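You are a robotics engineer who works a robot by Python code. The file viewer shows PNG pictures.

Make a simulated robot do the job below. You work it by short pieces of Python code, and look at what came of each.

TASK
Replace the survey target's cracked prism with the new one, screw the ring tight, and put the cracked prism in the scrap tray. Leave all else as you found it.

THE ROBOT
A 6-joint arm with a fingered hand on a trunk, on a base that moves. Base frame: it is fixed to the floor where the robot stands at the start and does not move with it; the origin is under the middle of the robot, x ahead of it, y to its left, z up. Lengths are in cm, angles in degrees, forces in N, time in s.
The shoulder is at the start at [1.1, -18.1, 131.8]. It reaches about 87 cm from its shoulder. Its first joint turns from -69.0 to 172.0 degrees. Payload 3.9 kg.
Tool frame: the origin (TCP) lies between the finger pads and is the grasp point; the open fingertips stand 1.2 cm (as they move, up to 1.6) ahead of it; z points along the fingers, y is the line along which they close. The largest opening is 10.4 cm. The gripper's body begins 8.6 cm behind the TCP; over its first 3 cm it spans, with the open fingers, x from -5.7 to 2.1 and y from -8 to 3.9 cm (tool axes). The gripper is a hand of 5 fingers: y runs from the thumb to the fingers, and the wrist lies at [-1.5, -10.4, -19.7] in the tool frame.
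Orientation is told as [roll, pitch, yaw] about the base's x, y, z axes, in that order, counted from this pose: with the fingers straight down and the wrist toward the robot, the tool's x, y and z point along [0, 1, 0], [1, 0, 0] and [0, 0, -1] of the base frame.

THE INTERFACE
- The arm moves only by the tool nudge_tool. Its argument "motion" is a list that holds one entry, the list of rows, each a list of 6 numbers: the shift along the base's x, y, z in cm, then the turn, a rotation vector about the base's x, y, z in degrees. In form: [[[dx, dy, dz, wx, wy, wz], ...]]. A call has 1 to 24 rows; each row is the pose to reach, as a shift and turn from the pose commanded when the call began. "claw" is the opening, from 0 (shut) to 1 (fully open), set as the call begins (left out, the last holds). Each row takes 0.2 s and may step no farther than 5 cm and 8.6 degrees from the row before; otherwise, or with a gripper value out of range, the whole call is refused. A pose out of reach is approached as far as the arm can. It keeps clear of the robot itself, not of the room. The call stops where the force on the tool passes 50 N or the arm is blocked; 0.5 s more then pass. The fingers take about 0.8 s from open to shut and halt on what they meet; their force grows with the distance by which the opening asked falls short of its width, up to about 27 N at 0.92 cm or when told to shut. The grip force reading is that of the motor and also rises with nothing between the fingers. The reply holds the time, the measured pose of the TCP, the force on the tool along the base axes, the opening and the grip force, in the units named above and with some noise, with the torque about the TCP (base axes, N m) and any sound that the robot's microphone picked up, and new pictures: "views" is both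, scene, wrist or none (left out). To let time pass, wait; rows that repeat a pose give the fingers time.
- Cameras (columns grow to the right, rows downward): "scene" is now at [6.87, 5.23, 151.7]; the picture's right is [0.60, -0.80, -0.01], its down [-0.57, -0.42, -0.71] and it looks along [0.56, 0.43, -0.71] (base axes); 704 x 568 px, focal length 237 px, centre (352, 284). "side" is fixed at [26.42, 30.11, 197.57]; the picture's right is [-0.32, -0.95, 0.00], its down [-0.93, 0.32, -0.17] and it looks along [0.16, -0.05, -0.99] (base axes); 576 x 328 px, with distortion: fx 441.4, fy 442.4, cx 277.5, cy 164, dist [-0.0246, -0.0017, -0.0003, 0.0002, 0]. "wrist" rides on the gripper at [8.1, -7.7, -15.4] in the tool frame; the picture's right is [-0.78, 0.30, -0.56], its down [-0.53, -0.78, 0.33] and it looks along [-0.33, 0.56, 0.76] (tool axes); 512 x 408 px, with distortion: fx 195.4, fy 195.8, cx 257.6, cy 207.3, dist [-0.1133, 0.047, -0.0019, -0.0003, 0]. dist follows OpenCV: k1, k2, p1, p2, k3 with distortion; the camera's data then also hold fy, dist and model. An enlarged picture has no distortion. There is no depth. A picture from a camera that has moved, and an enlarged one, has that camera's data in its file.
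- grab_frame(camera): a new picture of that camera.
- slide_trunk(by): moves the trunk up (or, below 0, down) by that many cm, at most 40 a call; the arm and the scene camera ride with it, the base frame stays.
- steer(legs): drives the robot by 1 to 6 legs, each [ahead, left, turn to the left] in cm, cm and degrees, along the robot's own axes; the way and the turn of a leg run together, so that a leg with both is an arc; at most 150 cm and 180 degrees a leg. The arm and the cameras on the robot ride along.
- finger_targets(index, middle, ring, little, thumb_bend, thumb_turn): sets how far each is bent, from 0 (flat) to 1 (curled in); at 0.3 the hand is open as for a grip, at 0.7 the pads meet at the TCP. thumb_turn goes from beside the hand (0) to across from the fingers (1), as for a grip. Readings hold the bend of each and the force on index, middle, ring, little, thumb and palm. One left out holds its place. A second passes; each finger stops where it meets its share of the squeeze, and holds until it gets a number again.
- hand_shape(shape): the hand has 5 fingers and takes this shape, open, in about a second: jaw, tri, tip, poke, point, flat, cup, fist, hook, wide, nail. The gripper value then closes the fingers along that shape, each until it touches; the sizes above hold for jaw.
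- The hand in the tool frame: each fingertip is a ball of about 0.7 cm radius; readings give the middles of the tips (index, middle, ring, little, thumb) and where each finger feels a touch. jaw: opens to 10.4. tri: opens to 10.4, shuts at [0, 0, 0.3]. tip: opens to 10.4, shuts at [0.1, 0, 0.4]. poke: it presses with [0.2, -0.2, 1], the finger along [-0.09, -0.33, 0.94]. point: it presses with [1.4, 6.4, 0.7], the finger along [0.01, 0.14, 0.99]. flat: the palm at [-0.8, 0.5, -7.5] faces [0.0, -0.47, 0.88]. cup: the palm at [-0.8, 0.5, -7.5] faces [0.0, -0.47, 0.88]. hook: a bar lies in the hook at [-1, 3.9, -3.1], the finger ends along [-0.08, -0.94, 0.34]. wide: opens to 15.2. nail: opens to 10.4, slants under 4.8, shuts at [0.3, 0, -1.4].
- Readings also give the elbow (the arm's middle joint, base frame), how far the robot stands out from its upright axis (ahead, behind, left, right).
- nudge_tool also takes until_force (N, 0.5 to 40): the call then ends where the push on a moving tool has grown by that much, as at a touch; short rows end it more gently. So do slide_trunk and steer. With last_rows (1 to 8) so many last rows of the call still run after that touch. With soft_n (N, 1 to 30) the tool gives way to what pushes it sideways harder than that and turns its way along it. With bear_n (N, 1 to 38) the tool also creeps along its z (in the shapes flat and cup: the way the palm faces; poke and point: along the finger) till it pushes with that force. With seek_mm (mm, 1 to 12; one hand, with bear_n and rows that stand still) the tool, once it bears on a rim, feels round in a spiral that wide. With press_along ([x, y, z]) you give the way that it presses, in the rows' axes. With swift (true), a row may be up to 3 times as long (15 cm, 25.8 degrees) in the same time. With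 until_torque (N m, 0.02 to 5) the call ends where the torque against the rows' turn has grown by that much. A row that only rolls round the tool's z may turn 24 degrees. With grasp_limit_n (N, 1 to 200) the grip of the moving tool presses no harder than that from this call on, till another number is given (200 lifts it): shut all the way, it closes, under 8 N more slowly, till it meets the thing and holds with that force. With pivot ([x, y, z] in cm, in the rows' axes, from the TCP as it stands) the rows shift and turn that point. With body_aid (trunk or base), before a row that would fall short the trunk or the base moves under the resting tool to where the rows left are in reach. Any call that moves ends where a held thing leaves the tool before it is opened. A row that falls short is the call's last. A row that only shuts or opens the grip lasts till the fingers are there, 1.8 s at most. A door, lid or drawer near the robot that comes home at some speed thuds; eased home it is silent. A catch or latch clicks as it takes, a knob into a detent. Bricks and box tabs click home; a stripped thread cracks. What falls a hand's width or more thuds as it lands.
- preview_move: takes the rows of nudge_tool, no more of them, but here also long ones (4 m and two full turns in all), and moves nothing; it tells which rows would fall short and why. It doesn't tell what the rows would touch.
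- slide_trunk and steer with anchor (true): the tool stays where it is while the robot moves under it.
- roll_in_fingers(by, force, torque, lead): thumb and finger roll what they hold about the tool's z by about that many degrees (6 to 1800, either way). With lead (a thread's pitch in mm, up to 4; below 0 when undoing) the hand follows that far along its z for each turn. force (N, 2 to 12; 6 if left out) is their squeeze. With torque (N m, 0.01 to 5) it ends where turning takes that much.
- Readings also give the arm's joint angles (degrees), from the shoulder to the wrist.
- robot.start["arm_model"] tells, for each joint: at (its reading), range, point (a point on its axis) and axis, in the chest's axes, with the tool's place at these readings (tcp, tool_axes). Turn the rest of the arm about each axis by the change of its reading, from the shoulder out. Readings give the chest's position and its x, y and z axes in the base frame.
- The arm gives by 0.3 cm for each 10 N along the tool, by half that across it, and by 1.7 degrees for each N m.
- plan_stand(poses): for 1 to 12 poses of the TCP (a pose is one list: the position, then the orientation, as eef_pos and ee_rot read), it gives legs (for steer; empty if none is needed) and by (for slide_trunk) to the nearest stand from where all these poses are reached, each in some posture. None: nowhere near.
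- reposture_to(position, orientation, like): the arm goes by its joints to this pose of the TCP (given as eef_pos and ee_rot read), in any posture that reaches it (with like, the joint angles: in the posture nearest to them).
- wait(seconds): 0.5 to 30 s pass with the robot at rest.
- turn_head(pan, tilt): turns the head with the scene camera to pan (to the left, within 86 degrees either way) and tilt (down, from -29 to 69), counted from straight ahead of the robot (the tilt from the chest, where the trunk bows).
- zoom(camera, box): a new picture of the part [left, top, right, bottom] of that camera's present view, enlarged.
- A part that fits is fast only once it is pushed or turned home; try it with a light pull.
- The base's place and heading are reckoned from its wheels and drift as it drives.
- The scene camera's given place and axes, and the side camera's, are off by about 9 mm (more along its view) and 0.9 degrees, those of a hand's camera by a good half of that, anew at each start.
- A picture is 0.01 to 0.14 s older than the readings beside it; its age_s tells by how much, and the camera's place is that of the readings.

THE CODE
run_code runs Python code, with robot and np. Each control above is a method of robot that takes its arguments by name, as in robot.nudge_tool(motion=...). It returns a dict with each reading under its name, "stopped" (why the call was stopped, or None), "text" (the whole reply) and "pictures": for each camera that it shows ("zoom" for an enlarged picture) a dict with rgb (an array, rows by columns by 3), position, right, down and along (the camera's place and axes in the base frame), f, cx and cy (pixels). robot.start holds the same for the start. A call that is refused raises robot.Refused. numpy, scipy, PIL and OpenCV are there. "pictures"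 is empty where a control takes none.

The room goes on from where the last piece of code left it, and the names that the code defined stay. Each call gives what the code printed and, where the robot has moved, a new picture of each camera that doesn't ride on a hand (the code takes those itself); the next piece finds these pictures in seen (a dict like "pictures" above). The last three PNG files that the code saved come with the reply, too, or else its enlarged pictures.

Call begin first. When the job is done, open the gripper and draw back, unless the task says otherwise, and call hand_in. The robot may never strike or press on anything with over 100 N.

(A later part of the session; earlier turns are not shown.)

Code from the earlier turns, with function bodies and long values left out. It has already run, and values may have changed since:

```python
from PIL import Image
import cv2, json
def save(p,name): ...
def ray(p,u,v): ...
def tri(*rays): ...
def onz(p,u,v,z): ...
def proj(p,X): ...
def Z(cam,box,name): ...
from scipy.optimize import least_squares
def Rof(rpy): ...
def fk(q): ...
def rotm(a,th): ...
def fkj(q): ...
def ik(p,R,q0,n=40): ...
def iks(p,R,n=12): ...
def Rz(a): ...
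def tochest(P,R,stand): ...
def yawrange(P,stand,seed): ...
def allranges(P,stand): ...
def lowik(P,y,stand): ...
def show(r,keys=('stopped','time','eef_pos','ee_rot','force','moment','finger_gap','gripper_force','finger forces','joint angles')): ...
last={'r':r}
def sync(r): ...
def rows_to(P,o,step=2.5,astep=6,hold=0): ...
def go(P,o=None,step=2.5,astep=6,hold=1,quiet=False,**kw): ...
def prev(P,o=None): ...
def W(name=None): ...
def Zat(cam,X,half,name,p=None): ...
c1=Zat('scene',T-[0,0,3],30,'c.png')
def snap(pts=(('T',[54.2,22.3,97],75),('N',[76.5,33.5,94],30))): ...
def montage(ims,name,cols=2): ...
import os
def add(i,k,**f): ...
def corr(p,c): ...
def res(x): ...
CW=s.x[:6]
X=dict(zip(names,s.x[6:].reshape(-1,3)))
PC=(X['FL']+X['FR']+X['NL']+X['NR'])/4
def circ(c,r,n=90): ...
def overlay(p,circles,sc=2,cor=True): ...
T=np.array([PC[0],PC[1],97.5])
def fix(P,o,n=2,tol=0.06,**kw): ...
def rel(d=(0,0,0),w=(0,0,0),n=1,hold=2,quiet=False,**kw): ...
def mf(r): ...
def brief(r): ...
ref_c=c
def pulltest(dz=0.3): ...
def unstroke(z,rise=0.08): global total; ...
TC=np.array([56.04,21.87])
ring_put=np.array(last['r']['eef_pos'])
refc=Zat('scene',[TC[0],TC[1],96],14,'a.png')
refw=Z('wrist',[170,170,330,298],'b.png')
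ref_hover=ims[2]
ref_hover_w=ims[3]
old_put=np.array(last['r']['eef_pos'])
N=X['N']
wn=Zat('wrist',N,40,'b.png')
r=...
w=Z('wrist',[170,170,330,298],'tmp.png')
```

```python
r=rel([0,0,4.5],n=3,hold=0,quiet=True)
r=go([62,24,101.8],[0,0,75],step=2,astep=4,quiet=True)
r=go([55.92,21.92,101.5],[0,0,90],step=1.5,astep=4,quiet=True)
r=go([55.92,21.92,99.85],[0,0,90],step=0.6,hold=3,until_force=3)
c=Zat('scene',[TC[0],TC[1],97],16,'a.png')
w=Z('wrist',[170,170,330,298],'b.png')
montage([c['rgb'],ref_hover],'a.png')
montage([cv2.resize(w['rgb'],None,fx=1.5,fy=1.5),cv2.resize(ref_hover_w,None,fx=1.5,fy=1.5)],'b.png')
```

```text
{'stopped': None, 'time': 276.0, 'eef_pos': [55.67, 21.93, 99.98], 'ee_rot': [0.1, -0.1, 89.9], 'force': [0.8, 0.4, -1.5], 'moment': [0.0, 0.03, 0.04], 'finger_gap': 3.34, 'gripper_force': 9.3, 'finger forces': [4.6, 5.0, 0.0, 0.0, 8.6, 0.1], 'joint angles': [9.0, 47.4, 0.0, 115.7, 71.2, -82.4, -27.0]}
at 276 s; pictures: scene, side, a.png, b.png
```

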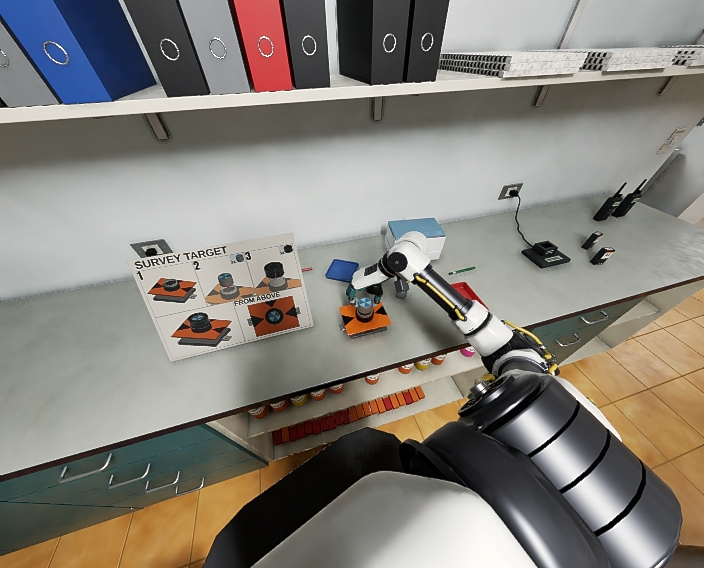

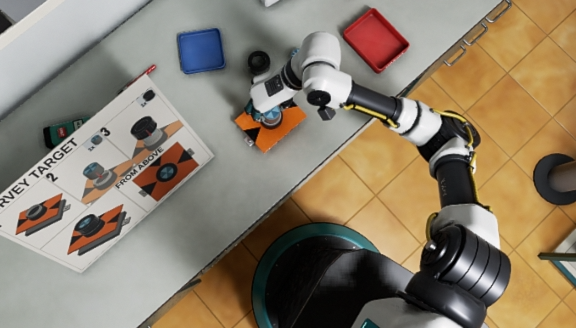

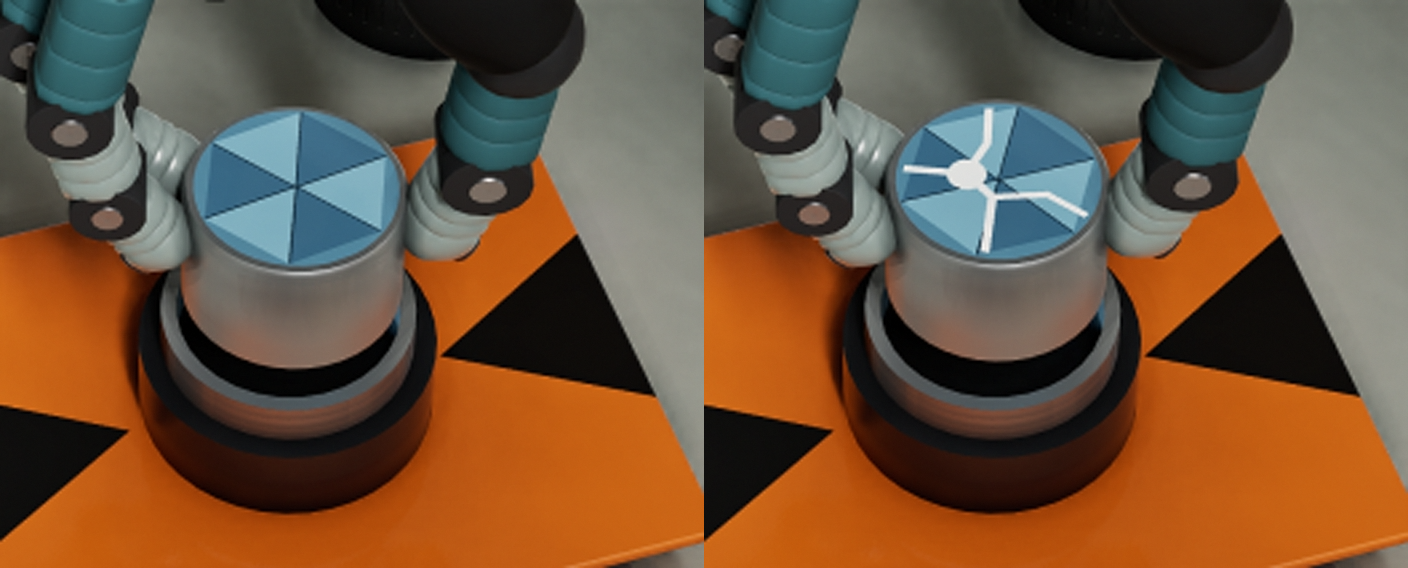

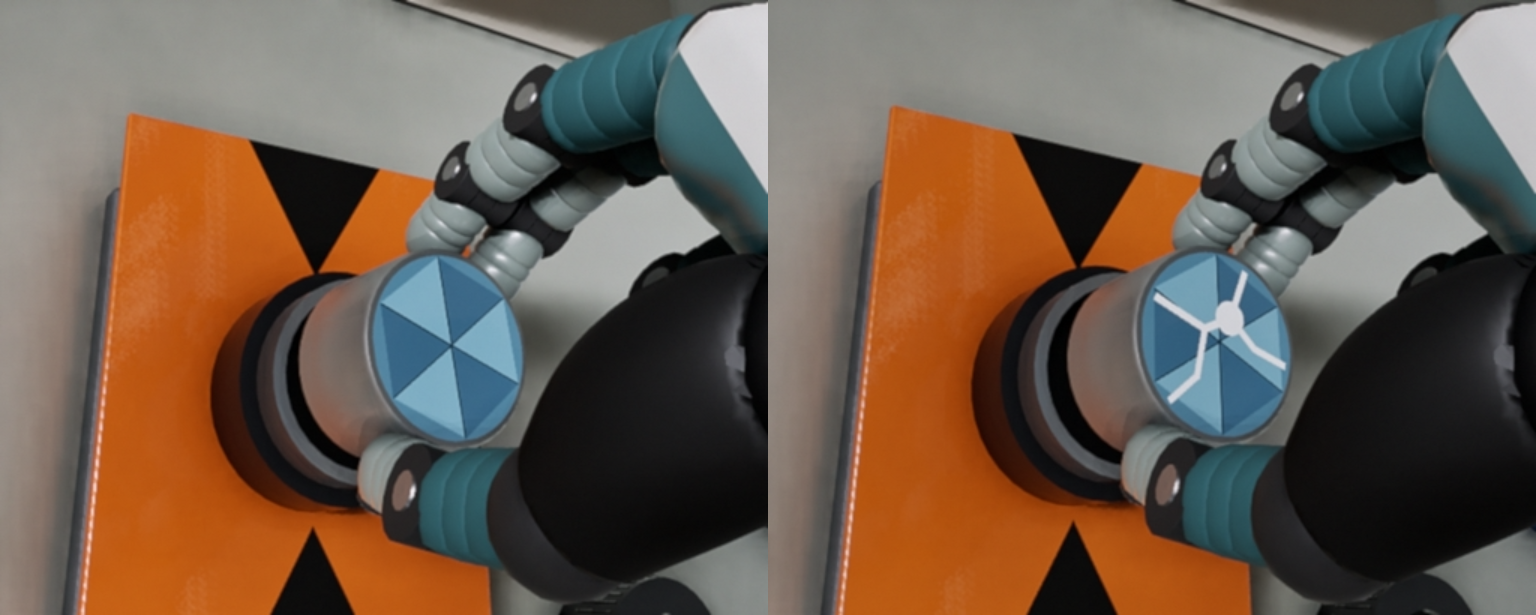

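```python
r=rel([0.15,0.02,-0.3],n=2,hold=2,until_force=3,quiet=True);brief(r)
ims=[]
for k in range(7):
    r=rel([0,0,-0.3],n=2,hold=2,until_force=3,quiet=True);brief(r)
    if k==2: ims.append(Zat('scene',[TC[0],TC[1],96],14,'a.png')['rgb'])
    if r['stopped'] or mf(r)[2]>1.0:break
ims.append(Zat('scene',[TC[0],TC[1],96],14,'a.png')['rgb'])
montage(ims+[refc['rgb']],'a.png')
```

```text
None p [55.97, 21.96, 99.61] rot [0.1, -0.1, 89.9] F [0.55, 0.31, -0.99] M [0.0, -0.02, -0.01] gap 3.42 ff [5.2, 4.8, 0.1, 0.0, 8.9, 0.1]
None p [56.03, 21.96, 99.25] rot [0.1, -0.1, 89.9] F [-0.19, 0.17, -1.12] M [-0.04, 0.0, 0.0] gap 3.42 ff [5.0, 4.9, 0.0, 0.0, 8.9, 0.0]
None p [56.05, 21.85, 98.88] rot [0.1, -0.1, 89.9] F [0.07, 0.13, -1.36] M [-0.02, 0.0, 0.01] gap 3.42 ff [5.2, 4.9, 0.1, 0.0, 8.9, 0.1]
None p [56.04, 22.01, 98.51] rot [0.1, -0.1, 89.9] F [0.59, -0.07, -0.73] M [0.01, 0.01, 0.01] gap 3.42 ff [5.2, 4.9, 0.1, 0.1, 8.9, 0.0]
None p [56.0, 21.99, 98.42] rot [0.1, 0.0, 89.9] F [-0.03, -0.22, -0.98] M [0.01, 0.03, 0.0] gap 3.42 ff [5.0, 4.9, 0.0, 0.0, 8.9, 0.1]
None p [56.09, 22.04, 97.99] rot [0.1, -0.1, 89.9] F [0.44, -0.51, -1.25] M [0.02, -0.02, -0.01] gap 3.44 ff [4.9, 4.9, 0.0, 0.0, 9.1, 0.0]
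None p [56.0, 21.99, 97.75] rot [0.1, -0.1, 89.9] F [0.15, -0.36, -0.43] M [0.01, -0.02, -0.02] gap 3.44 ff [5.1, 4.9, 0.0, 0.0, 8.9, 0.0]
None p [55.95, 21.94, 97.55] rot [0.1, -0.2, 89.9] F [0.08, 0.75, 1.37] M [0.06, 0.02, 0.03] gap 3.37 ff [4.0, 7.4, 0.1, 0.0, 8.5, 0.0]
at 284 s; pictures: scene, side, a.png
```

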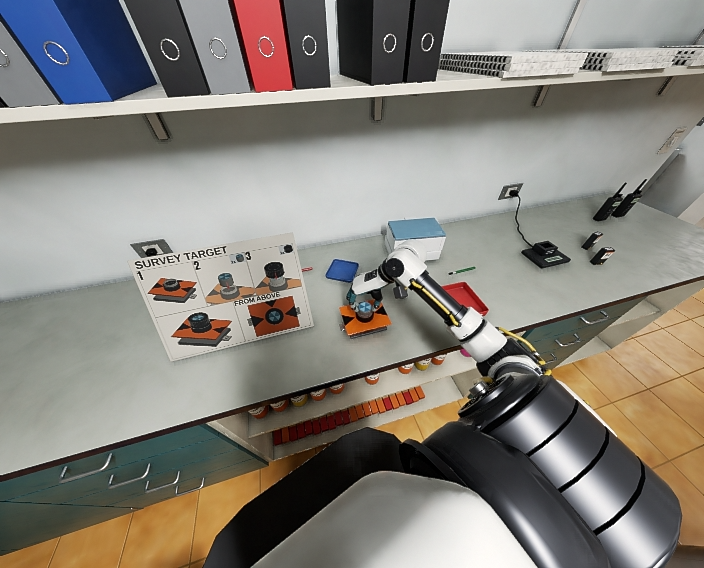

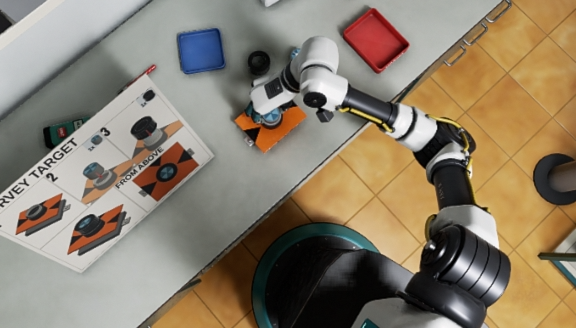

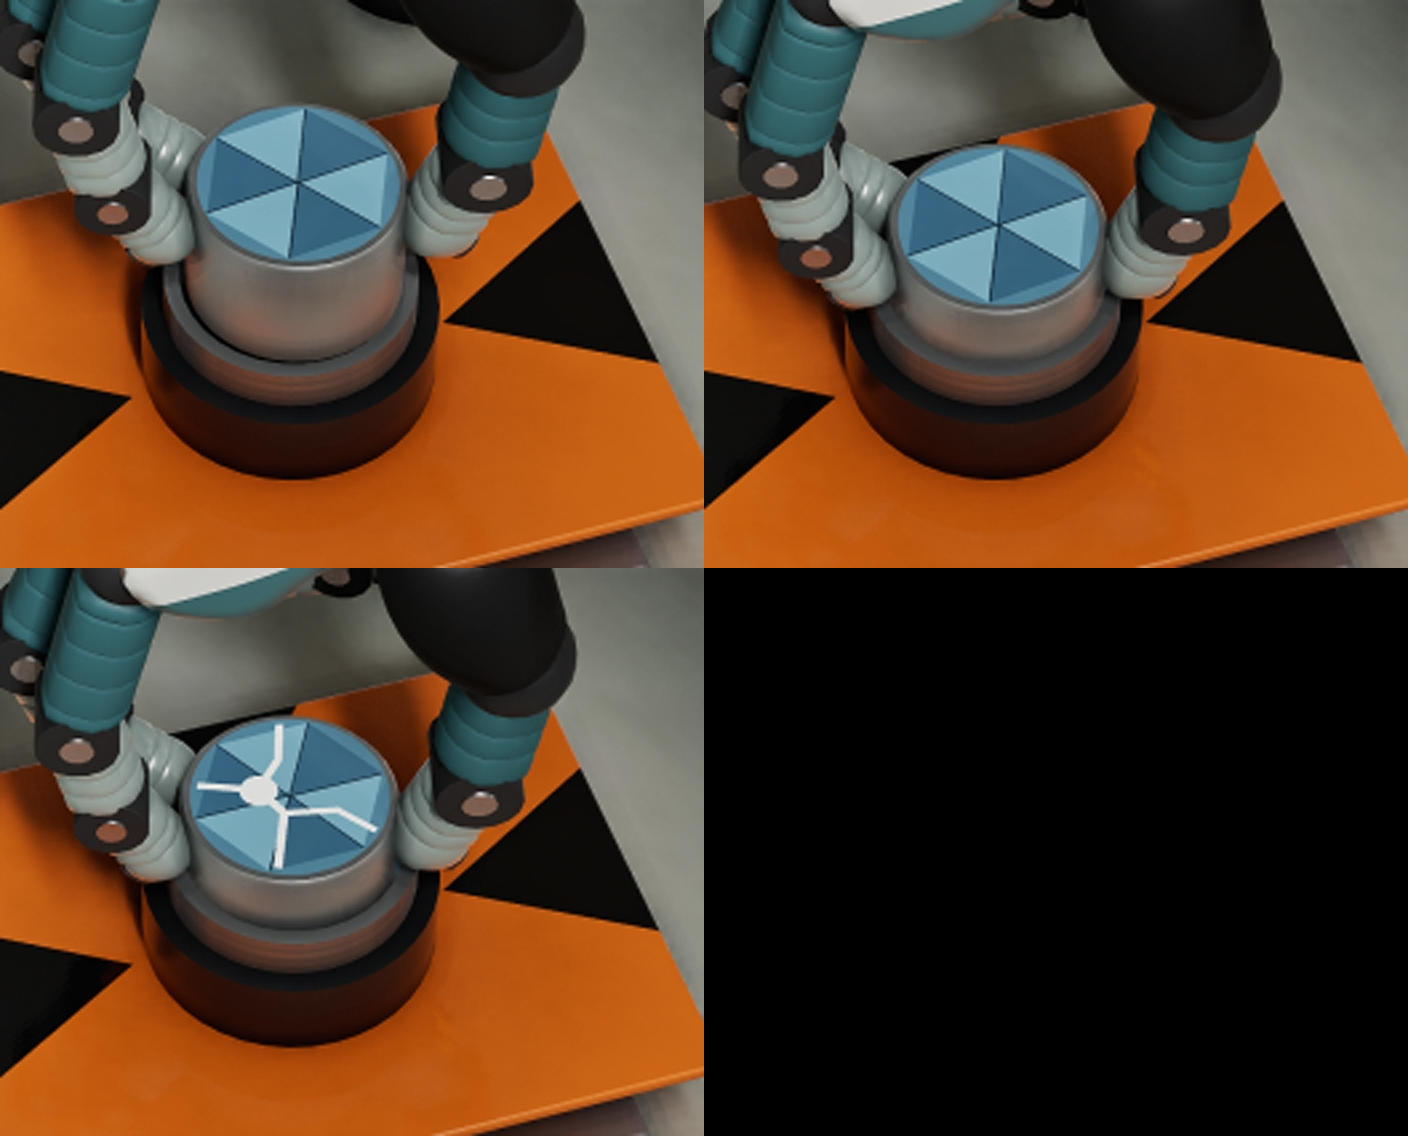

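```python
r=rel(hold=4,claw=0.72,quiet=True);brief(r)
r=rel([0,0,4.5],n=4,hold=2,quiet=True);brief(r)
c=Zat('scene',[TC[0],TC[1],96],14,'a.png')
r=go([ring_put[0],ring_put[1],101],[0,0,55],step=2.5,hold=2)
wr=Zat('wrist',[ring_put[0],ring_put[1],91],50,'b.png')
cs=[([ring_put[0],ring_put[1],92.1],2.87,(0,255,0)),([ring_put[0],ring_put[1],89.6],2.87,(0,255,255))]
Image.fromarray(overlay(wr,cs)).save('b.png')
```

```text
None p [55.86, 21.88, 97.39] rot [0.1, -0.1, 89.9] F [0.1, 0.32, 0.59] M [-0.02, 0.01, 0.02] gap 7.56 ff [0.0, 0.1, 0.0, 0.0, 0.1, 0.1]
None p [56.1, 21.92, 102.08] rot [0.1, -0.1, 89.9] F [-0.04, -0.31, -0.05] M [0.0, -0.01, -0.01] gap 7.56 ff [0.0, 0.1, 0.0, 0.0, 0.0, 0.1]
{'stopped': None, 'time': 291.1, 'eef_pos': [71.77, 19.77, 100.96], 'ee_rot': [0.0, -0.1, 55.1], 'force': [-0.1, -0.8, -1.0], 'moment': [0.01, 0.01, 0.01], 'finger_gap': 7.56, 'gripper_force': 0.1, 'finger forces': [0.0, 0.0, 0.0, 0.0, 0.0, 0.0], 'joint angles': [27.7, 38.6, 0.0, 89.2, 48.1, -81.0, -14.8]}
at 291 s; pictures: scene, side, a.png, b.png
```

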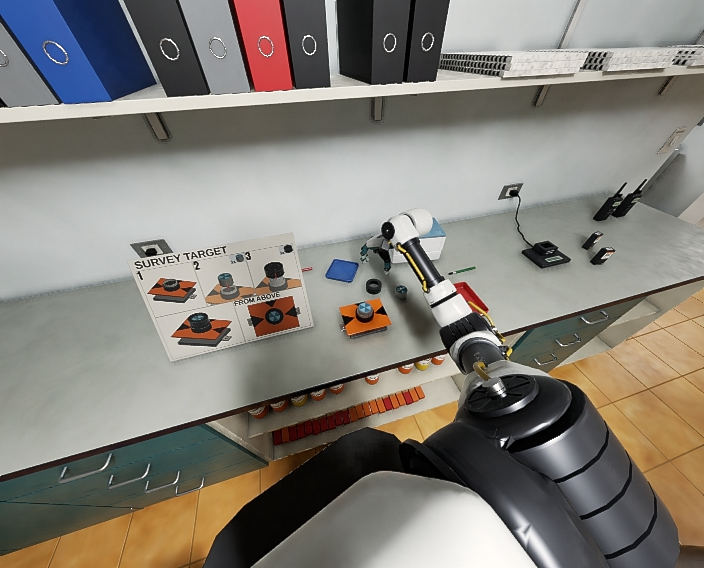

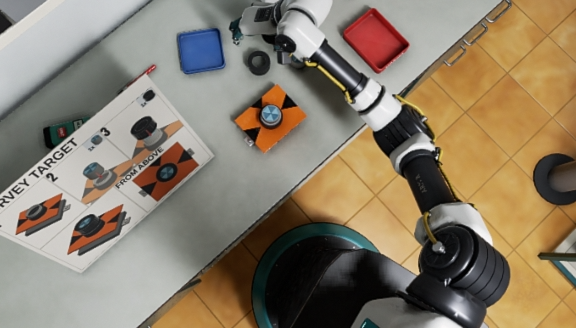

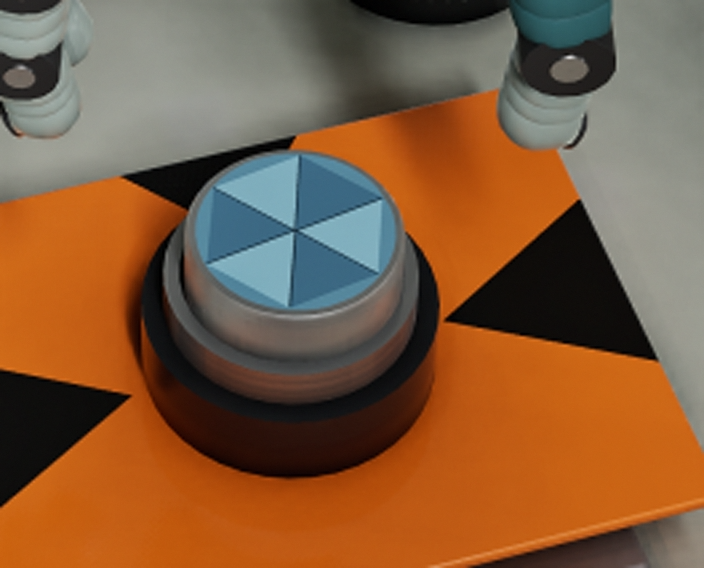

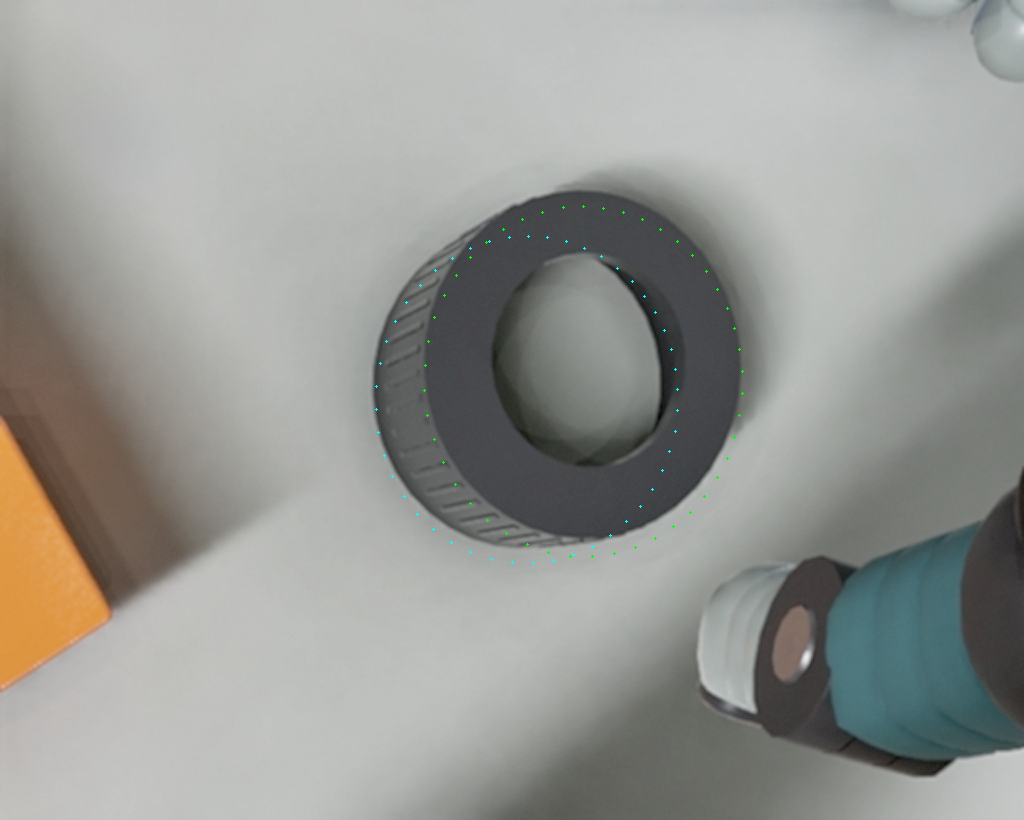

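```python
r=go([71.42,19.92,91.45],[0,0,55],step=1.5,hold=3,until_force=3)
w=Z('wrist',[170,170,330,298],'a.png')
r=rel(hold=2,claw=0.62,quiet=True)
r=rel(hold=6,claw=0,grasp_limit_n=12,quiet=True);brief(r);print(r['fingertips'],r.get('touch'))
w2=Z('wrist',[170,170,330,298],'a.png')
r=rel([0,0,1],n=2,hold=2,quiet=True);brief(r)
w3=Z('wrist',[170,170,330,298],'a.png')
montage([w['rgb'],w2['rgb'],w3['rgb']],'a.png',3)
```

```text
{'stopped': None, 'time': 295.7, 'eef_pos': [71.45, 19.96, 91.67], 'ee_rot': [0.2, -0.1, 55.3], 'force': [0.0, 0.6, 0.2], 'moment': [-0.01, 0.0, 0.0], 'finger_gap': 7.56, 'gripper_force': 0.0, 'finger forces': [0.0, 0.0, 0.0, 0.0, 0.0, 0.0], 'joint angles': [23.3, 33.4, 0.0, 80.4, 44.9, -70.2, -21.8]}
None p [71.58, 19.86, 91.57] rot [0.1, -0.1, 55.1] F [0.08, -0.04, 0.04] M [-0.03, 0.01, -0.02] gap 4.89 ff [6.0, 5.4, 0.0, 0.0, 11.2, 0.1]
[[0.88, 3.12, 0.41], [-0.75, 3.01, 0.44], [-2.45, -0.58, -6.37], [-3.63, -0.65, -6.97], [0.04, -3.44, 0.29]] [[0.73, 2.62, 0.36], [-0.64, 2.56, 0.49], None, None, [0.02, -2.87, 0.32]]
None p [71.53, 19.89, 92.44] rot [0.0, -0.1, 55.1] F [0.22, -0.03, -0.48] M [-0.01, -0.02, 0.01] gap 4.89 ff [5.9, 5.3, 0.1, 0.0, 11.3, 0.0]
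at 300 s; pictures: scene, side, a.png
```

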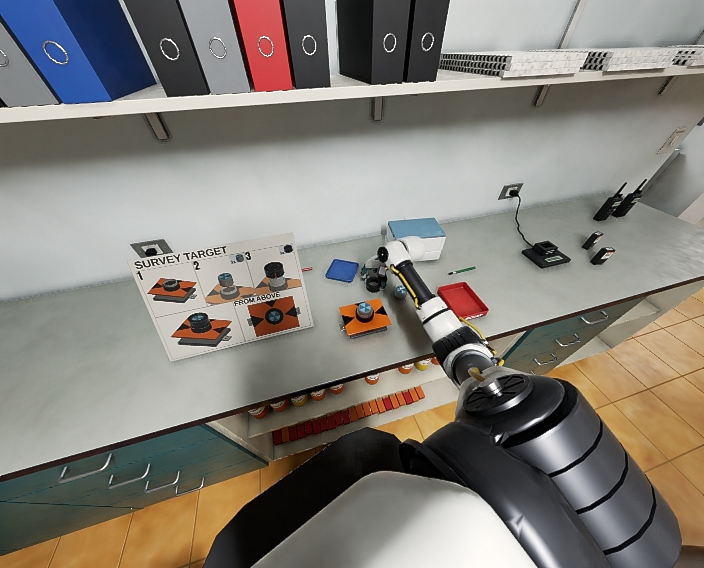

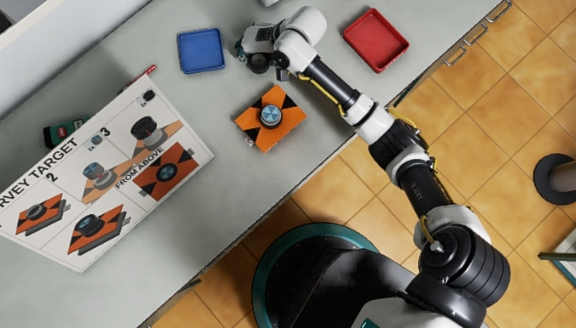

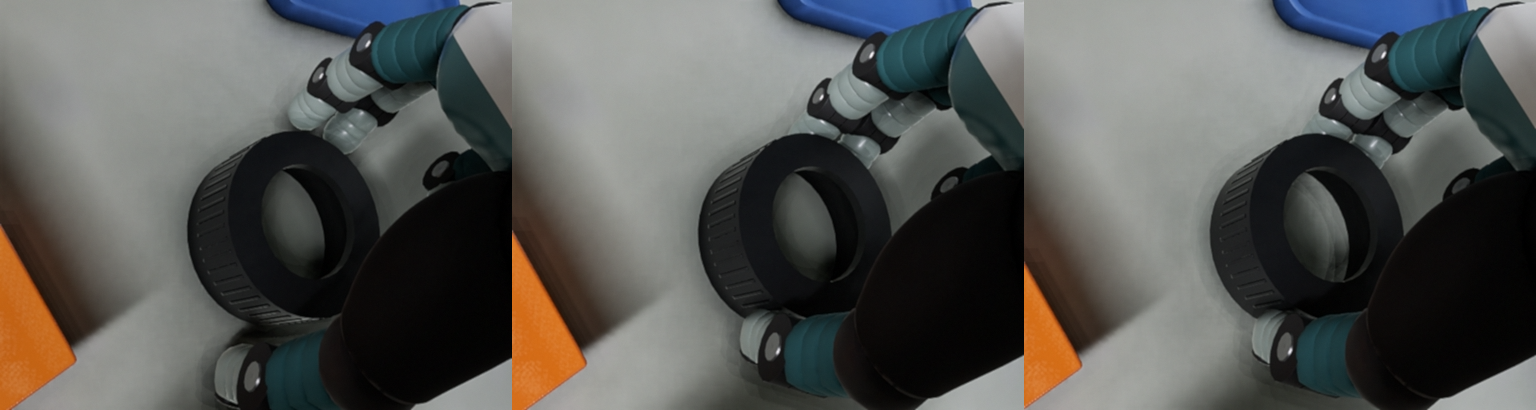

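```python
r=go([71.42,19.92,102],[0,0,55],step=2,hold=0,quiet=True)
r=go([56.0,21.9,102],[0,0,100],step=2,astep=5,hold=2)
c0=Zat('scene',T+[0,0,1],26,'a.png')
r=go([56.0,21.9,100.0],[0,0,100],step=0.7,hold=3,until_force=3)
c=Zat('scene',T+[0,0,0],18,'a.png')
w=Z('wrist',[170,170,330,298],'b.png')
montage([c0['rgb'],c['rgb']],'a.png')
Image.fromarray(overlay(w,[])).save('b.png')
```

```text
{'stopped': None, 'time': 304.5, 'eef_pos': [55.86, 21.83, 102.03], 'ee_rot': [0.2, -0.3, 99.8], 'force': [-0.2, 0.4, 0.1], 'moment': [-0.01, 0.0, 0.02], 'finger_gap': 4.87, 'gripper_force': 12.5, 'finger forces': [5.9, 5.4, 0.0, 0.0, 11.1, 0.0], 'joint angles': [14.4, 47.9, 0.0, 112.9, 78.5, -88.9, -35.4]}
{'stopped': None, 'time': 306.1, 'eef_pos': [55.84, 21.8, 99.85], 'ee_rot': [0.2, -0.3, 99.8], 'force': [0.6, -1.1, -0.8], 'moment': [0.0, -0.01, 0.02], 'finger_gap': 4.87, 'gripper_force': 11.8, 'finger forces': [5.8, 5.3, 0.0, 0.0, 11.1, 0.1], 'joint angles': [13.1, 45.8, 0.0, 111.4, 76.3, -88.4, -37.8]}
at 306 s; pictures: scene, side, a.png, b.png
```

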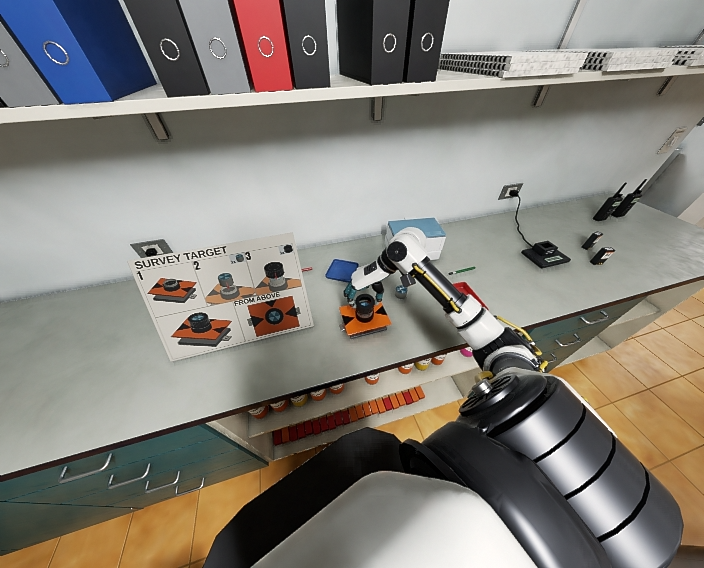

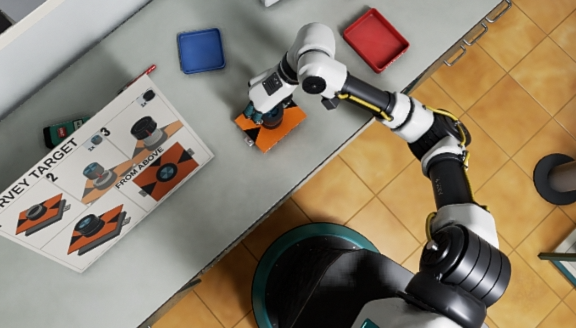

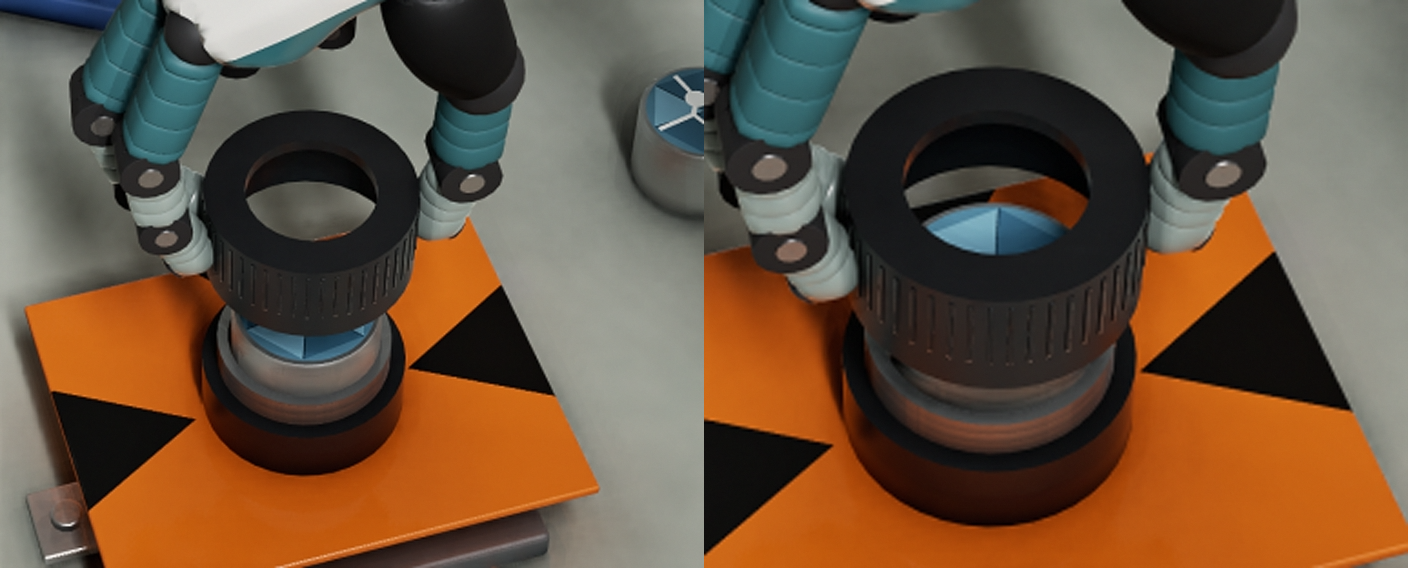

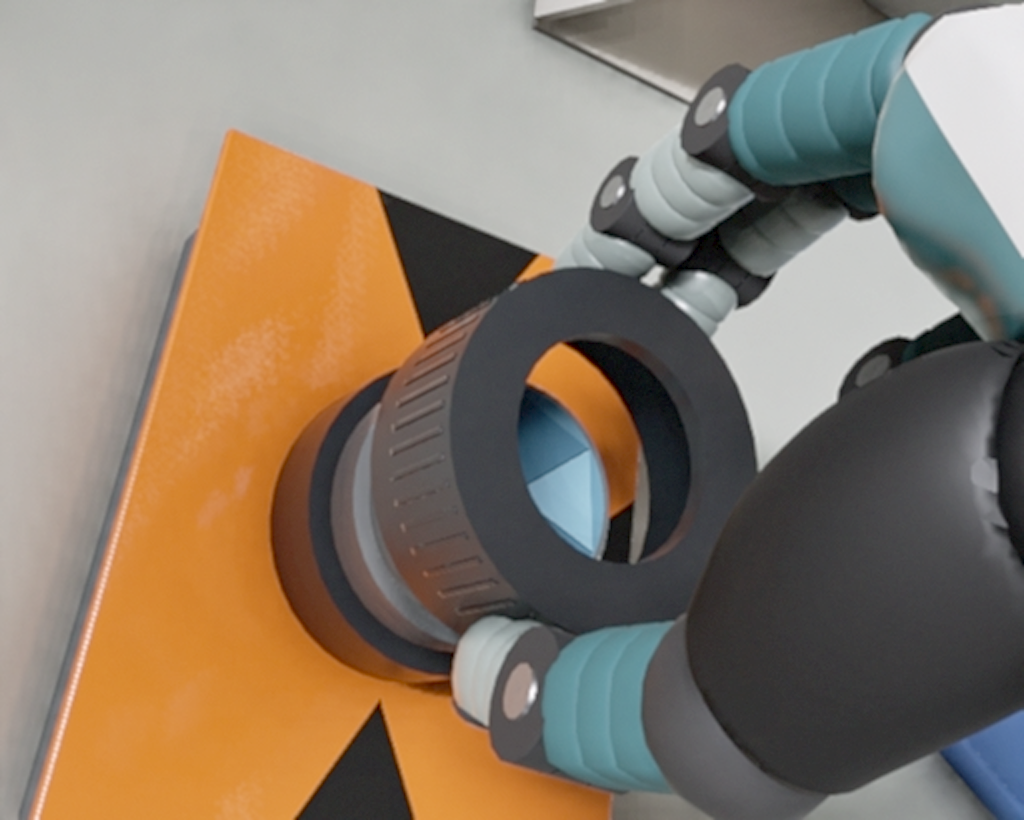

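```python
from scipy.ndimage import map_coordinates,gaussian_filter
from scipy.optimize import minimize
# picked points (pixels of the zooms)
wp_out=np.array([(585,268),(530,281),(755,460),(452,415),(690,318),(730,375),(462,360),(468,505)])/2.
wp_in=np.array([(590,333),(518,425),(690,465),(615,562),(550,348),(545,515),(665,380),(665,545)])/2.
cp_out=np.array([(997,67),(843,180),(1149,185),(995,302),(890,100),(1105,100),(885,268),(1110,268)])-[704,0]
cp_in=np.array([(997,111),(903,180),(1091,180),(997,255)])-[704,0]
tRm=2*PC-X['tL']
# tie both cameras to the plate by the triangle tips
def tie(p,pairs):
    q=dict(p);d=np.mean([np.array(uv)-proj(p,Xp) for Xp,uv in pairs],0);q['cx']=p['cx']+d[0];q['cy']=p['cy']+d[1]
    print('shift',d,[np.array(uv)-proj(q,Xp) for Xp,uv in pairs]);return q
cq=tie(c,[(X['tL'],(833-704,445)),(tRm,(1142-704,371))])
wq=tie(corr(w,CW),[(X['NL'],(231/2,130/2)),(tRm,(380/2,702/2))])
def ringres(x):
    C=x[:3];n=np.array([x[3],x[4],1]);out=[]
    for q,po,pi in((wq,wp_out,wp_in),(cq,cp_out,cp_in)):
        for pts,R in((po,2.87),(pi,1.75)):
            for uv in pts:
                o,d=ray(q,*uv);P=o+d*((C-o)@n)/(d@n);out.append(np.linalg.norm(P-C)-R)
    return np.array(out)
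s=least_squares(ringres,[56,21.8,100.5,0,0]);print(s.x,np.degrees(s.x[3:]),s.fun.std(),'holder',PC)
```

```text
shift [-55.92 -18.01] [array([6.09, 6.02]), array([-6.09, -6.02])]
shift [ 2.77 -0.02] [array([-0.49, -0.85]), array([0.49, 0.85])]
[ 55.83  22.03 100.18   0.02  -0.01] [ 1.34 -0.59] 0.08095859611660662 holder [56.04 21.83 93.13]
at 306 s; pictures: none, as the robot has not moved
```

```python
so=[(c0,X['FL'],(27,307)),(c0,X['NR'],(598,490)),(c0,X['tL'],(195,420)),(c0,tRm,(408,368)),(c,X['tL'],(129,445)),(c,tRm,(438,371)),
    (c1,X['FL'],(108,218)),(c1,X['NR'],(606,379)),(c1,X['NL'],(191,483)),(c1,X['dot'],(332,214))]
def sres(x,sel): return np.r_[np.concatenate([proj(corr(p,x),Xp)-uv for p,Xp,uv in sel]),x[:3]/1.5,x[3:]/1.5]
s=least_squares(sres,np.zeros(6),args=(so,));CS=s.x;print(CS,s.fun)
cq=tie(corr(c,CS),[(X['tL'],(833-704,445)),(tRm,(1142-704,371))])
s=least_squares(ringres,[56,21.8,100.5,0,0]);print(s.x,np.degrees(s.x[3:]),s.fun.std(),'holder',PC)
s=least_squares(lambda x:ringres(np.r_[x,0,0]),[56,21.8,100.5]);print(s.x,s.fun.std())
s=least_squares(lambda x:ringres(np.r_[x,0,0])[:16],[56,21.8,100.5]);print('wrist only',s.x,s.fun.std())
```

```text
[ 1.   -1.52 -2.63 -1.    0.27  2.24] [-1.24 -1.49  1.57 -1.12  0.76 -0.    0.94  1.65  0.63  0.14 -1.04  1.55
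  0.38 -0.36 -0.89 -2.7  -1.82 -0.24  0.7   1.63  0.67 -1.01 -1.75 -0.67
  0.18  1.5 ]
shift [ 0.21 -0.85] [array([-0.83,  0.71]), array([ 0.83, -0.71])]
[ 55.7   21.75 100.67   0.01   0.03] [0.63 1.86] 0.06917165093190017 holder [56.04 21.83 93.13]
[ 55.73  21.76 100.61] 0.07285806605838736
wrist only [ 55.84  22.02 100.23] 0.07297399325522258
at 306 s; pictures: none, as the robot has not moved
```

```python
r=rel([0.15,-0.03,-0.6],n=2,hold=2,until_force=3,quiet=True);brief(r)
ims=[]
for k in range(9):
    r=rel([0,0,-0.25],n=2,hold=2,until_force=3,quiet=True);brief(r)
    if k==3: ims.append(Zat('scene',T-[0,0,1],22,'a.png')['rgb'][60:500,100:550])
    if r['stopped'] or mf(r)[2]>1.5:break
ims.append(Zat('scene',T-[0,0,1],22,'a.png')['rgb'][60:500,100:550])
ims.append(ref_c['rgb'][60:500,100:550])
montage(ims,'a.png',3)
w=Z('wrist',[170,170,330,298],'b.png');Image.fromarray(overlay(w,[])).save('b.png')
```

```text
None p [56.11, 21.75, 99.37] rot [0.2, -0.3, 99.8] F [-0.11, 0.19, -0.62] M [0.01, 0.0, -0.01] gap 4.87 ff [5.9, 5.4, 0.0, 0.0, 11.0, 0.1]
None p [56.09, 21.8, 99.1] rot [0.2, -0.3, 99.8] F [0.08, 0.13, -0.58] M [0.01, 0.05, -0.02] gap 4.87 ff [6.1, 5.2, 0.0, 0.1, 11.1, 0.0]
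None p [56.15, 21.83, 98.82] rot [0.2, -0.3, 99.8] F [-0.02, 0.07, -0.29] M [0.03, -0.01, 0.02] gap 4.8 ff [6.0, 5.5, 0.1, 0.0, 11.5, 0.0]
None p [56.19, 21.94, 98.64] rot [0.2, -0.3, 99.8] F [-0.12, -0.55, -0.58] M [-0.04, -0.01, 0.02] gap 4.8 ff [5.8, 5.5, 0.0, 0.1, 11.2, 0.0]
None p [56.03, 21.85, 98.48] rot [0.2, -0.3, 99.8] F [0.25, -0.13, -0.66] M [-0.01, 0.05, -0.05] gap 4.8 ff [5.8, 5.4, 0.0, 0.1, 11.2, 0.1]
None p [56.19, 21.85, 98.16] rot [0.2, -0.3, 99.8] F [0.44, 0.07, -0.46] M [0.0, -0.02, 0.01] gap 4.8 ff [6.0, 5.3, 0.0, 0.1, 11.1, 0.0]
None p [56.18, 21.98, 97.91] rot [0.2, -0.3, 99.8] F [-0.11, -0.13, -0.38] M [-0.02, -0.01, 0.02] gap 4.8 ff [5.8, 5.6, 0.1, 0.0, 11.2, 0.0]
None p [56.11, 21.93, 97.56] rot [0.2, -0.3, 99.8] F [-0.6, 0.5, -0.24] M [0.0, -0.03, 0.02] gap 4.8 ff [6.2, 6.0, 0.0, 0.1, 11.3, 0.0]
{'stopped': "stopped in row 3: the force on the tool changed by as much as was asked; the commanded pose now lies on the row's line, as far along as the tool got", 'time': 315.4, 'eef_pos': [56.09, 21.91, 97.55], 'ee_rot': [0.2, -0.3, 99.8], 'force': [0.5, 0.6, 0.2], 'moment': [-0.02, 0.02, -0.02], 'finger_gap': 4.82, 'gripper_force': 11.8, 'finger forces': [6.5, 6.5, 0.0, 0.1, 11.7, 0.0], 'joint angles': [12.1, 43.2, 0.0, 108.8, 73.7, -87.7, -40.9]}
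stopped in row 3: the force on the tool changed by as much as was asked; the commanded pose now lies on the row's line, as far along as the tool got p [56.09, 21.91, 97.55] rot [0.2, -0.3, 99.8] F [0.5, 0.6, 0.2] M [-0.02, 0.02, -0.02] gap 4.82 ff [6.5, 6.5, 0.0, 0.1, 11.7, 0.0]
at 315 s; pictures: scene, side, a.png, b.png
```

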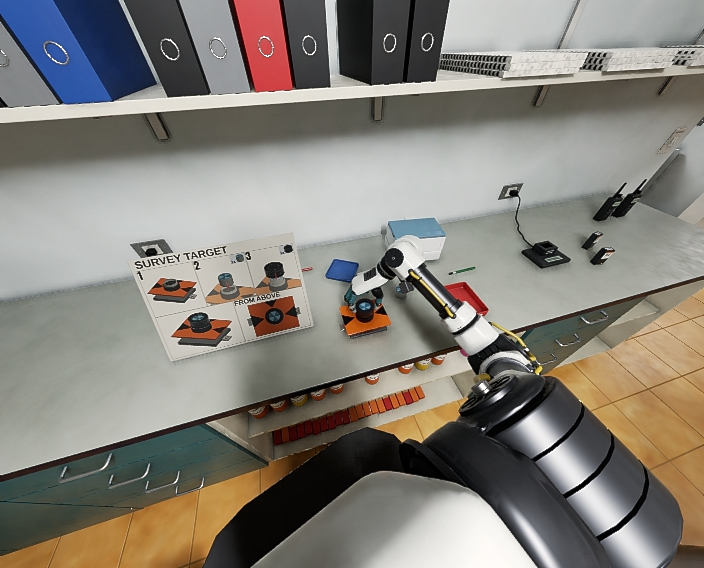

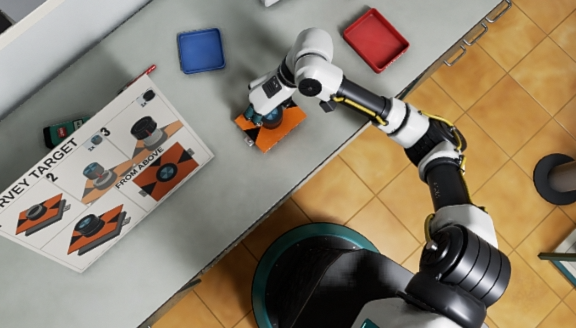

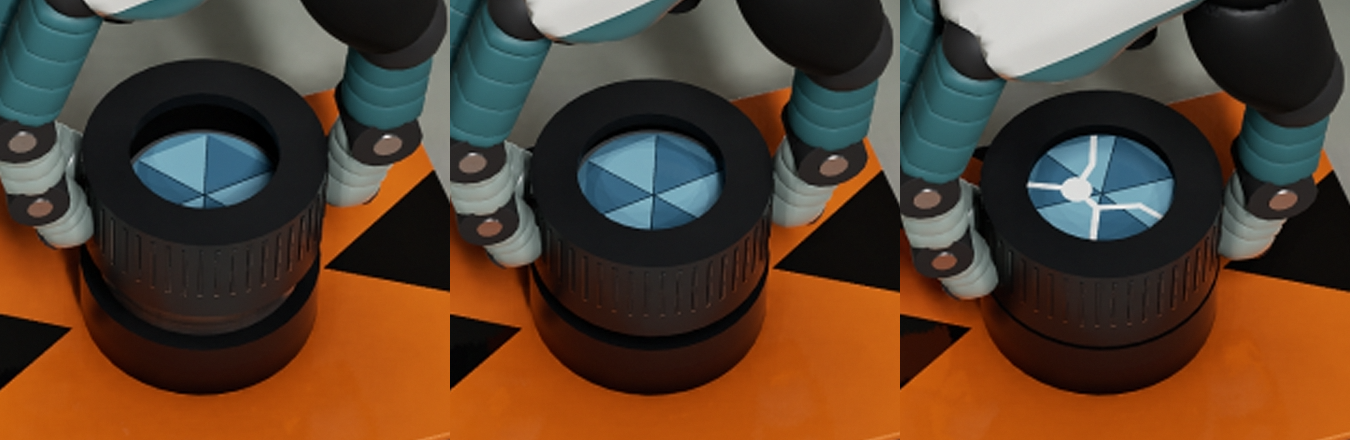

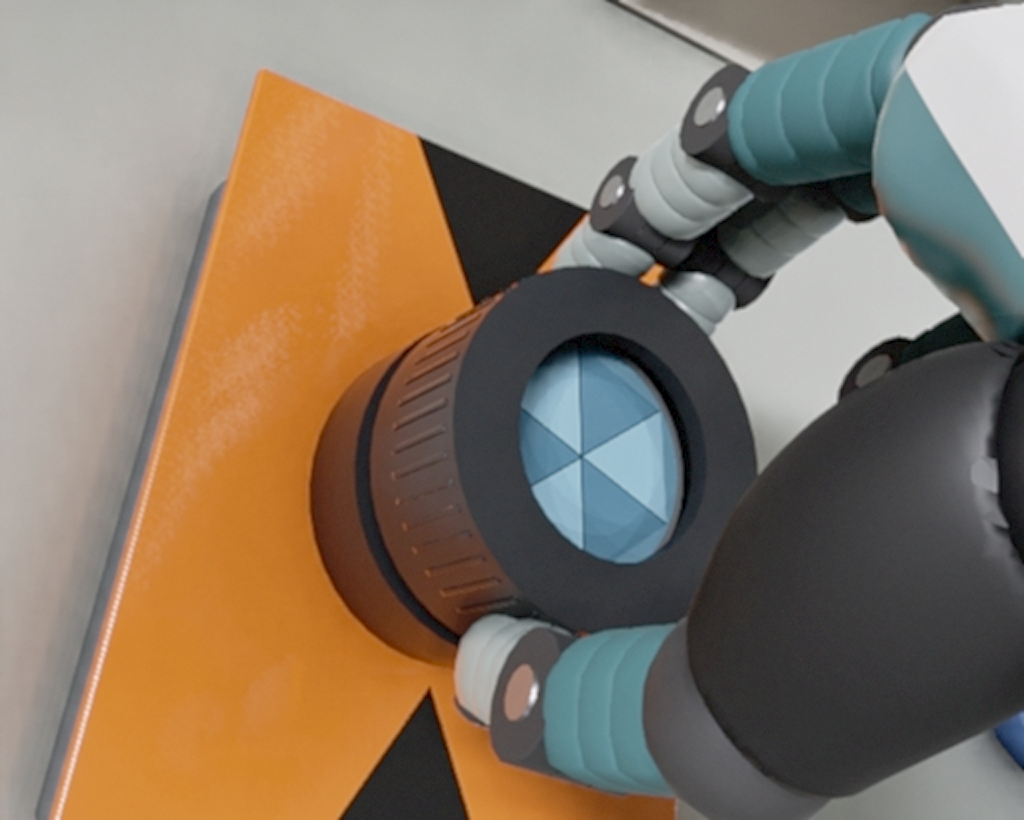

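```python
for k in range(3):
    r=rel([0,0,-0.1],hold=3,quiet=True);brief(r)
    if mf(r)[2]>2:break
r=rel(w=[0,0,10],n=3,hold=2,quiet=True);brief(r)
for k in range(5):
    r=rel([0,0,-0.01],w=[0,0,-22],n=5,hold=2,until_torque=0.2,quiet=True);brief(r)
    if r['stopped']:break
print(r['text'])
w=Z('wrist',[170,170,330,298],'b.png');Image.fromarray(overlay(w,[])).save('b.png')
```

```text
None p [56.09, 21.92, 97.53] rot [0.2, -0.3, 99.8] F [0.26, 0.11, 0.94] M [0.02, -0.04, -0.05] gap 4.81 ff [5.9, 6.1, 0.0, 0.0, 11.9, 0.0]
None p [56.08, 21.92, 97.51] rot [0.1, -0.3, 99.8] F [0.37, 0.9, 2.92] M [0.05, -0.01, -0.06] gap 4.81 ff [5.9, 6.3, 0.0, 0.0, 12.0, 0.0]
None p [56.15, 22.06, 97.59] rot [-0.2, -0.5, 109.2] F [1.39, 1.87, 3.53] M [-0.13, -0.06, -0.38] gap 4.91 ff [6.4, 8.5, 0.0, 0.0, 13.1, 0.1]
None p [56.08, 22.0, 97.51] rot [0.1, -0.4, 87.9] F [-1.58, -0.53, 1.75] M [-0.05, 0.02, 0.01] gap 4.85 ff [6.5, 6.4, 0.0, 0.0, 11.6, 0.1]
None p [56.1, 21.96, 97.51] rot [0.2, -0.5, 66.0] F [0.94, 0.83, 1.37] M [0.0, 0.0, 0.03] gap 4.79 ff [6.6, 7.5, 0.1, 0.1, 11.7, 0.0]
None p [56.14, 21.86, 97.48] rot [0.0, -0.4, 43.8] F [1.1, -1.96, 2.72] M [-0.01, 0.0, 0.03] gap 4.82 ff [6.6, 6.7, 0.1, 0.0, 12.3, 0.1]
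None p [56.19, 21.69, 97.53] rot [0.0, -0.4, 22.1] F [0.19, -2.92, 3.37] M [-0.04, -0.03, 0.05] gap 4.83 ff [6.4, 6.4, 0.0, 0.1, 12.2, 0.0]
None p [56.16, 21.66, 97.51] rot [0.2, -0.5, 0.1] F [-0.1, -4.22, 3.3] M [-0.04, 0.01, 0.05] gap 4.83 ff [6.3, 7.1, 0.0, 0.0, 12.1, 0.1]
time: 326.6
eef_pos: [56.16, 21.66, 97.51]
ee_rot: [0.2, -0.5, 0.1]
force: [-0.1, -3.2, 2.9]
mean force: [-0.1, -4.22, 3.3]
moment: [-0.04, 0.01, 0.05]
finger_gap: 4.83
gripper_force: 12.4
shape: tri
bend: [0.52, 0.53, 1.0, 1.0, 0.52, 1.0]
finger forces: [6.3, 7.1, 0.0, 0.0, 12.1, 0.1]
fingertips: [[0.76, 3.1, 0.42], [-0.9, 3.03, 0.4], [-2.48, -0.45, -6.66], [-3.66, -0.59, -6.97], [-0.08, -3.48, 0.26]]
touch: [[0.71, 2.6, 0.38], [-0.63, 2.53, 0.46], -, -, [-0.06, -2.9, 0.24]]
joint angles: [9.0, 5.2, 0.0, 117.4, -18.0, -95.8, 33.1]
elbow: [22.84, 8.13, 99.67]
joints allow a turn about the tool's z of: [50.0, -130.0]
trunk travel left (down, up): [-42.1, 3.6]
robot x, y, heading: [2.55, 19.35, 39.1]
stands out: [48.5, 29.7, 28.4, 37.9]
chest position: [0.49, 16.71, 131.76]
chest axes: [[0.7724, 0.6351, -0.0038], [-0.6351, 0.7724, 0.0026], [0.0046, 0.0004, 1.0]]
head pan, tilt: [-30.0, 44.9]
at 327 s; pictures: scene, side, b.png
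```

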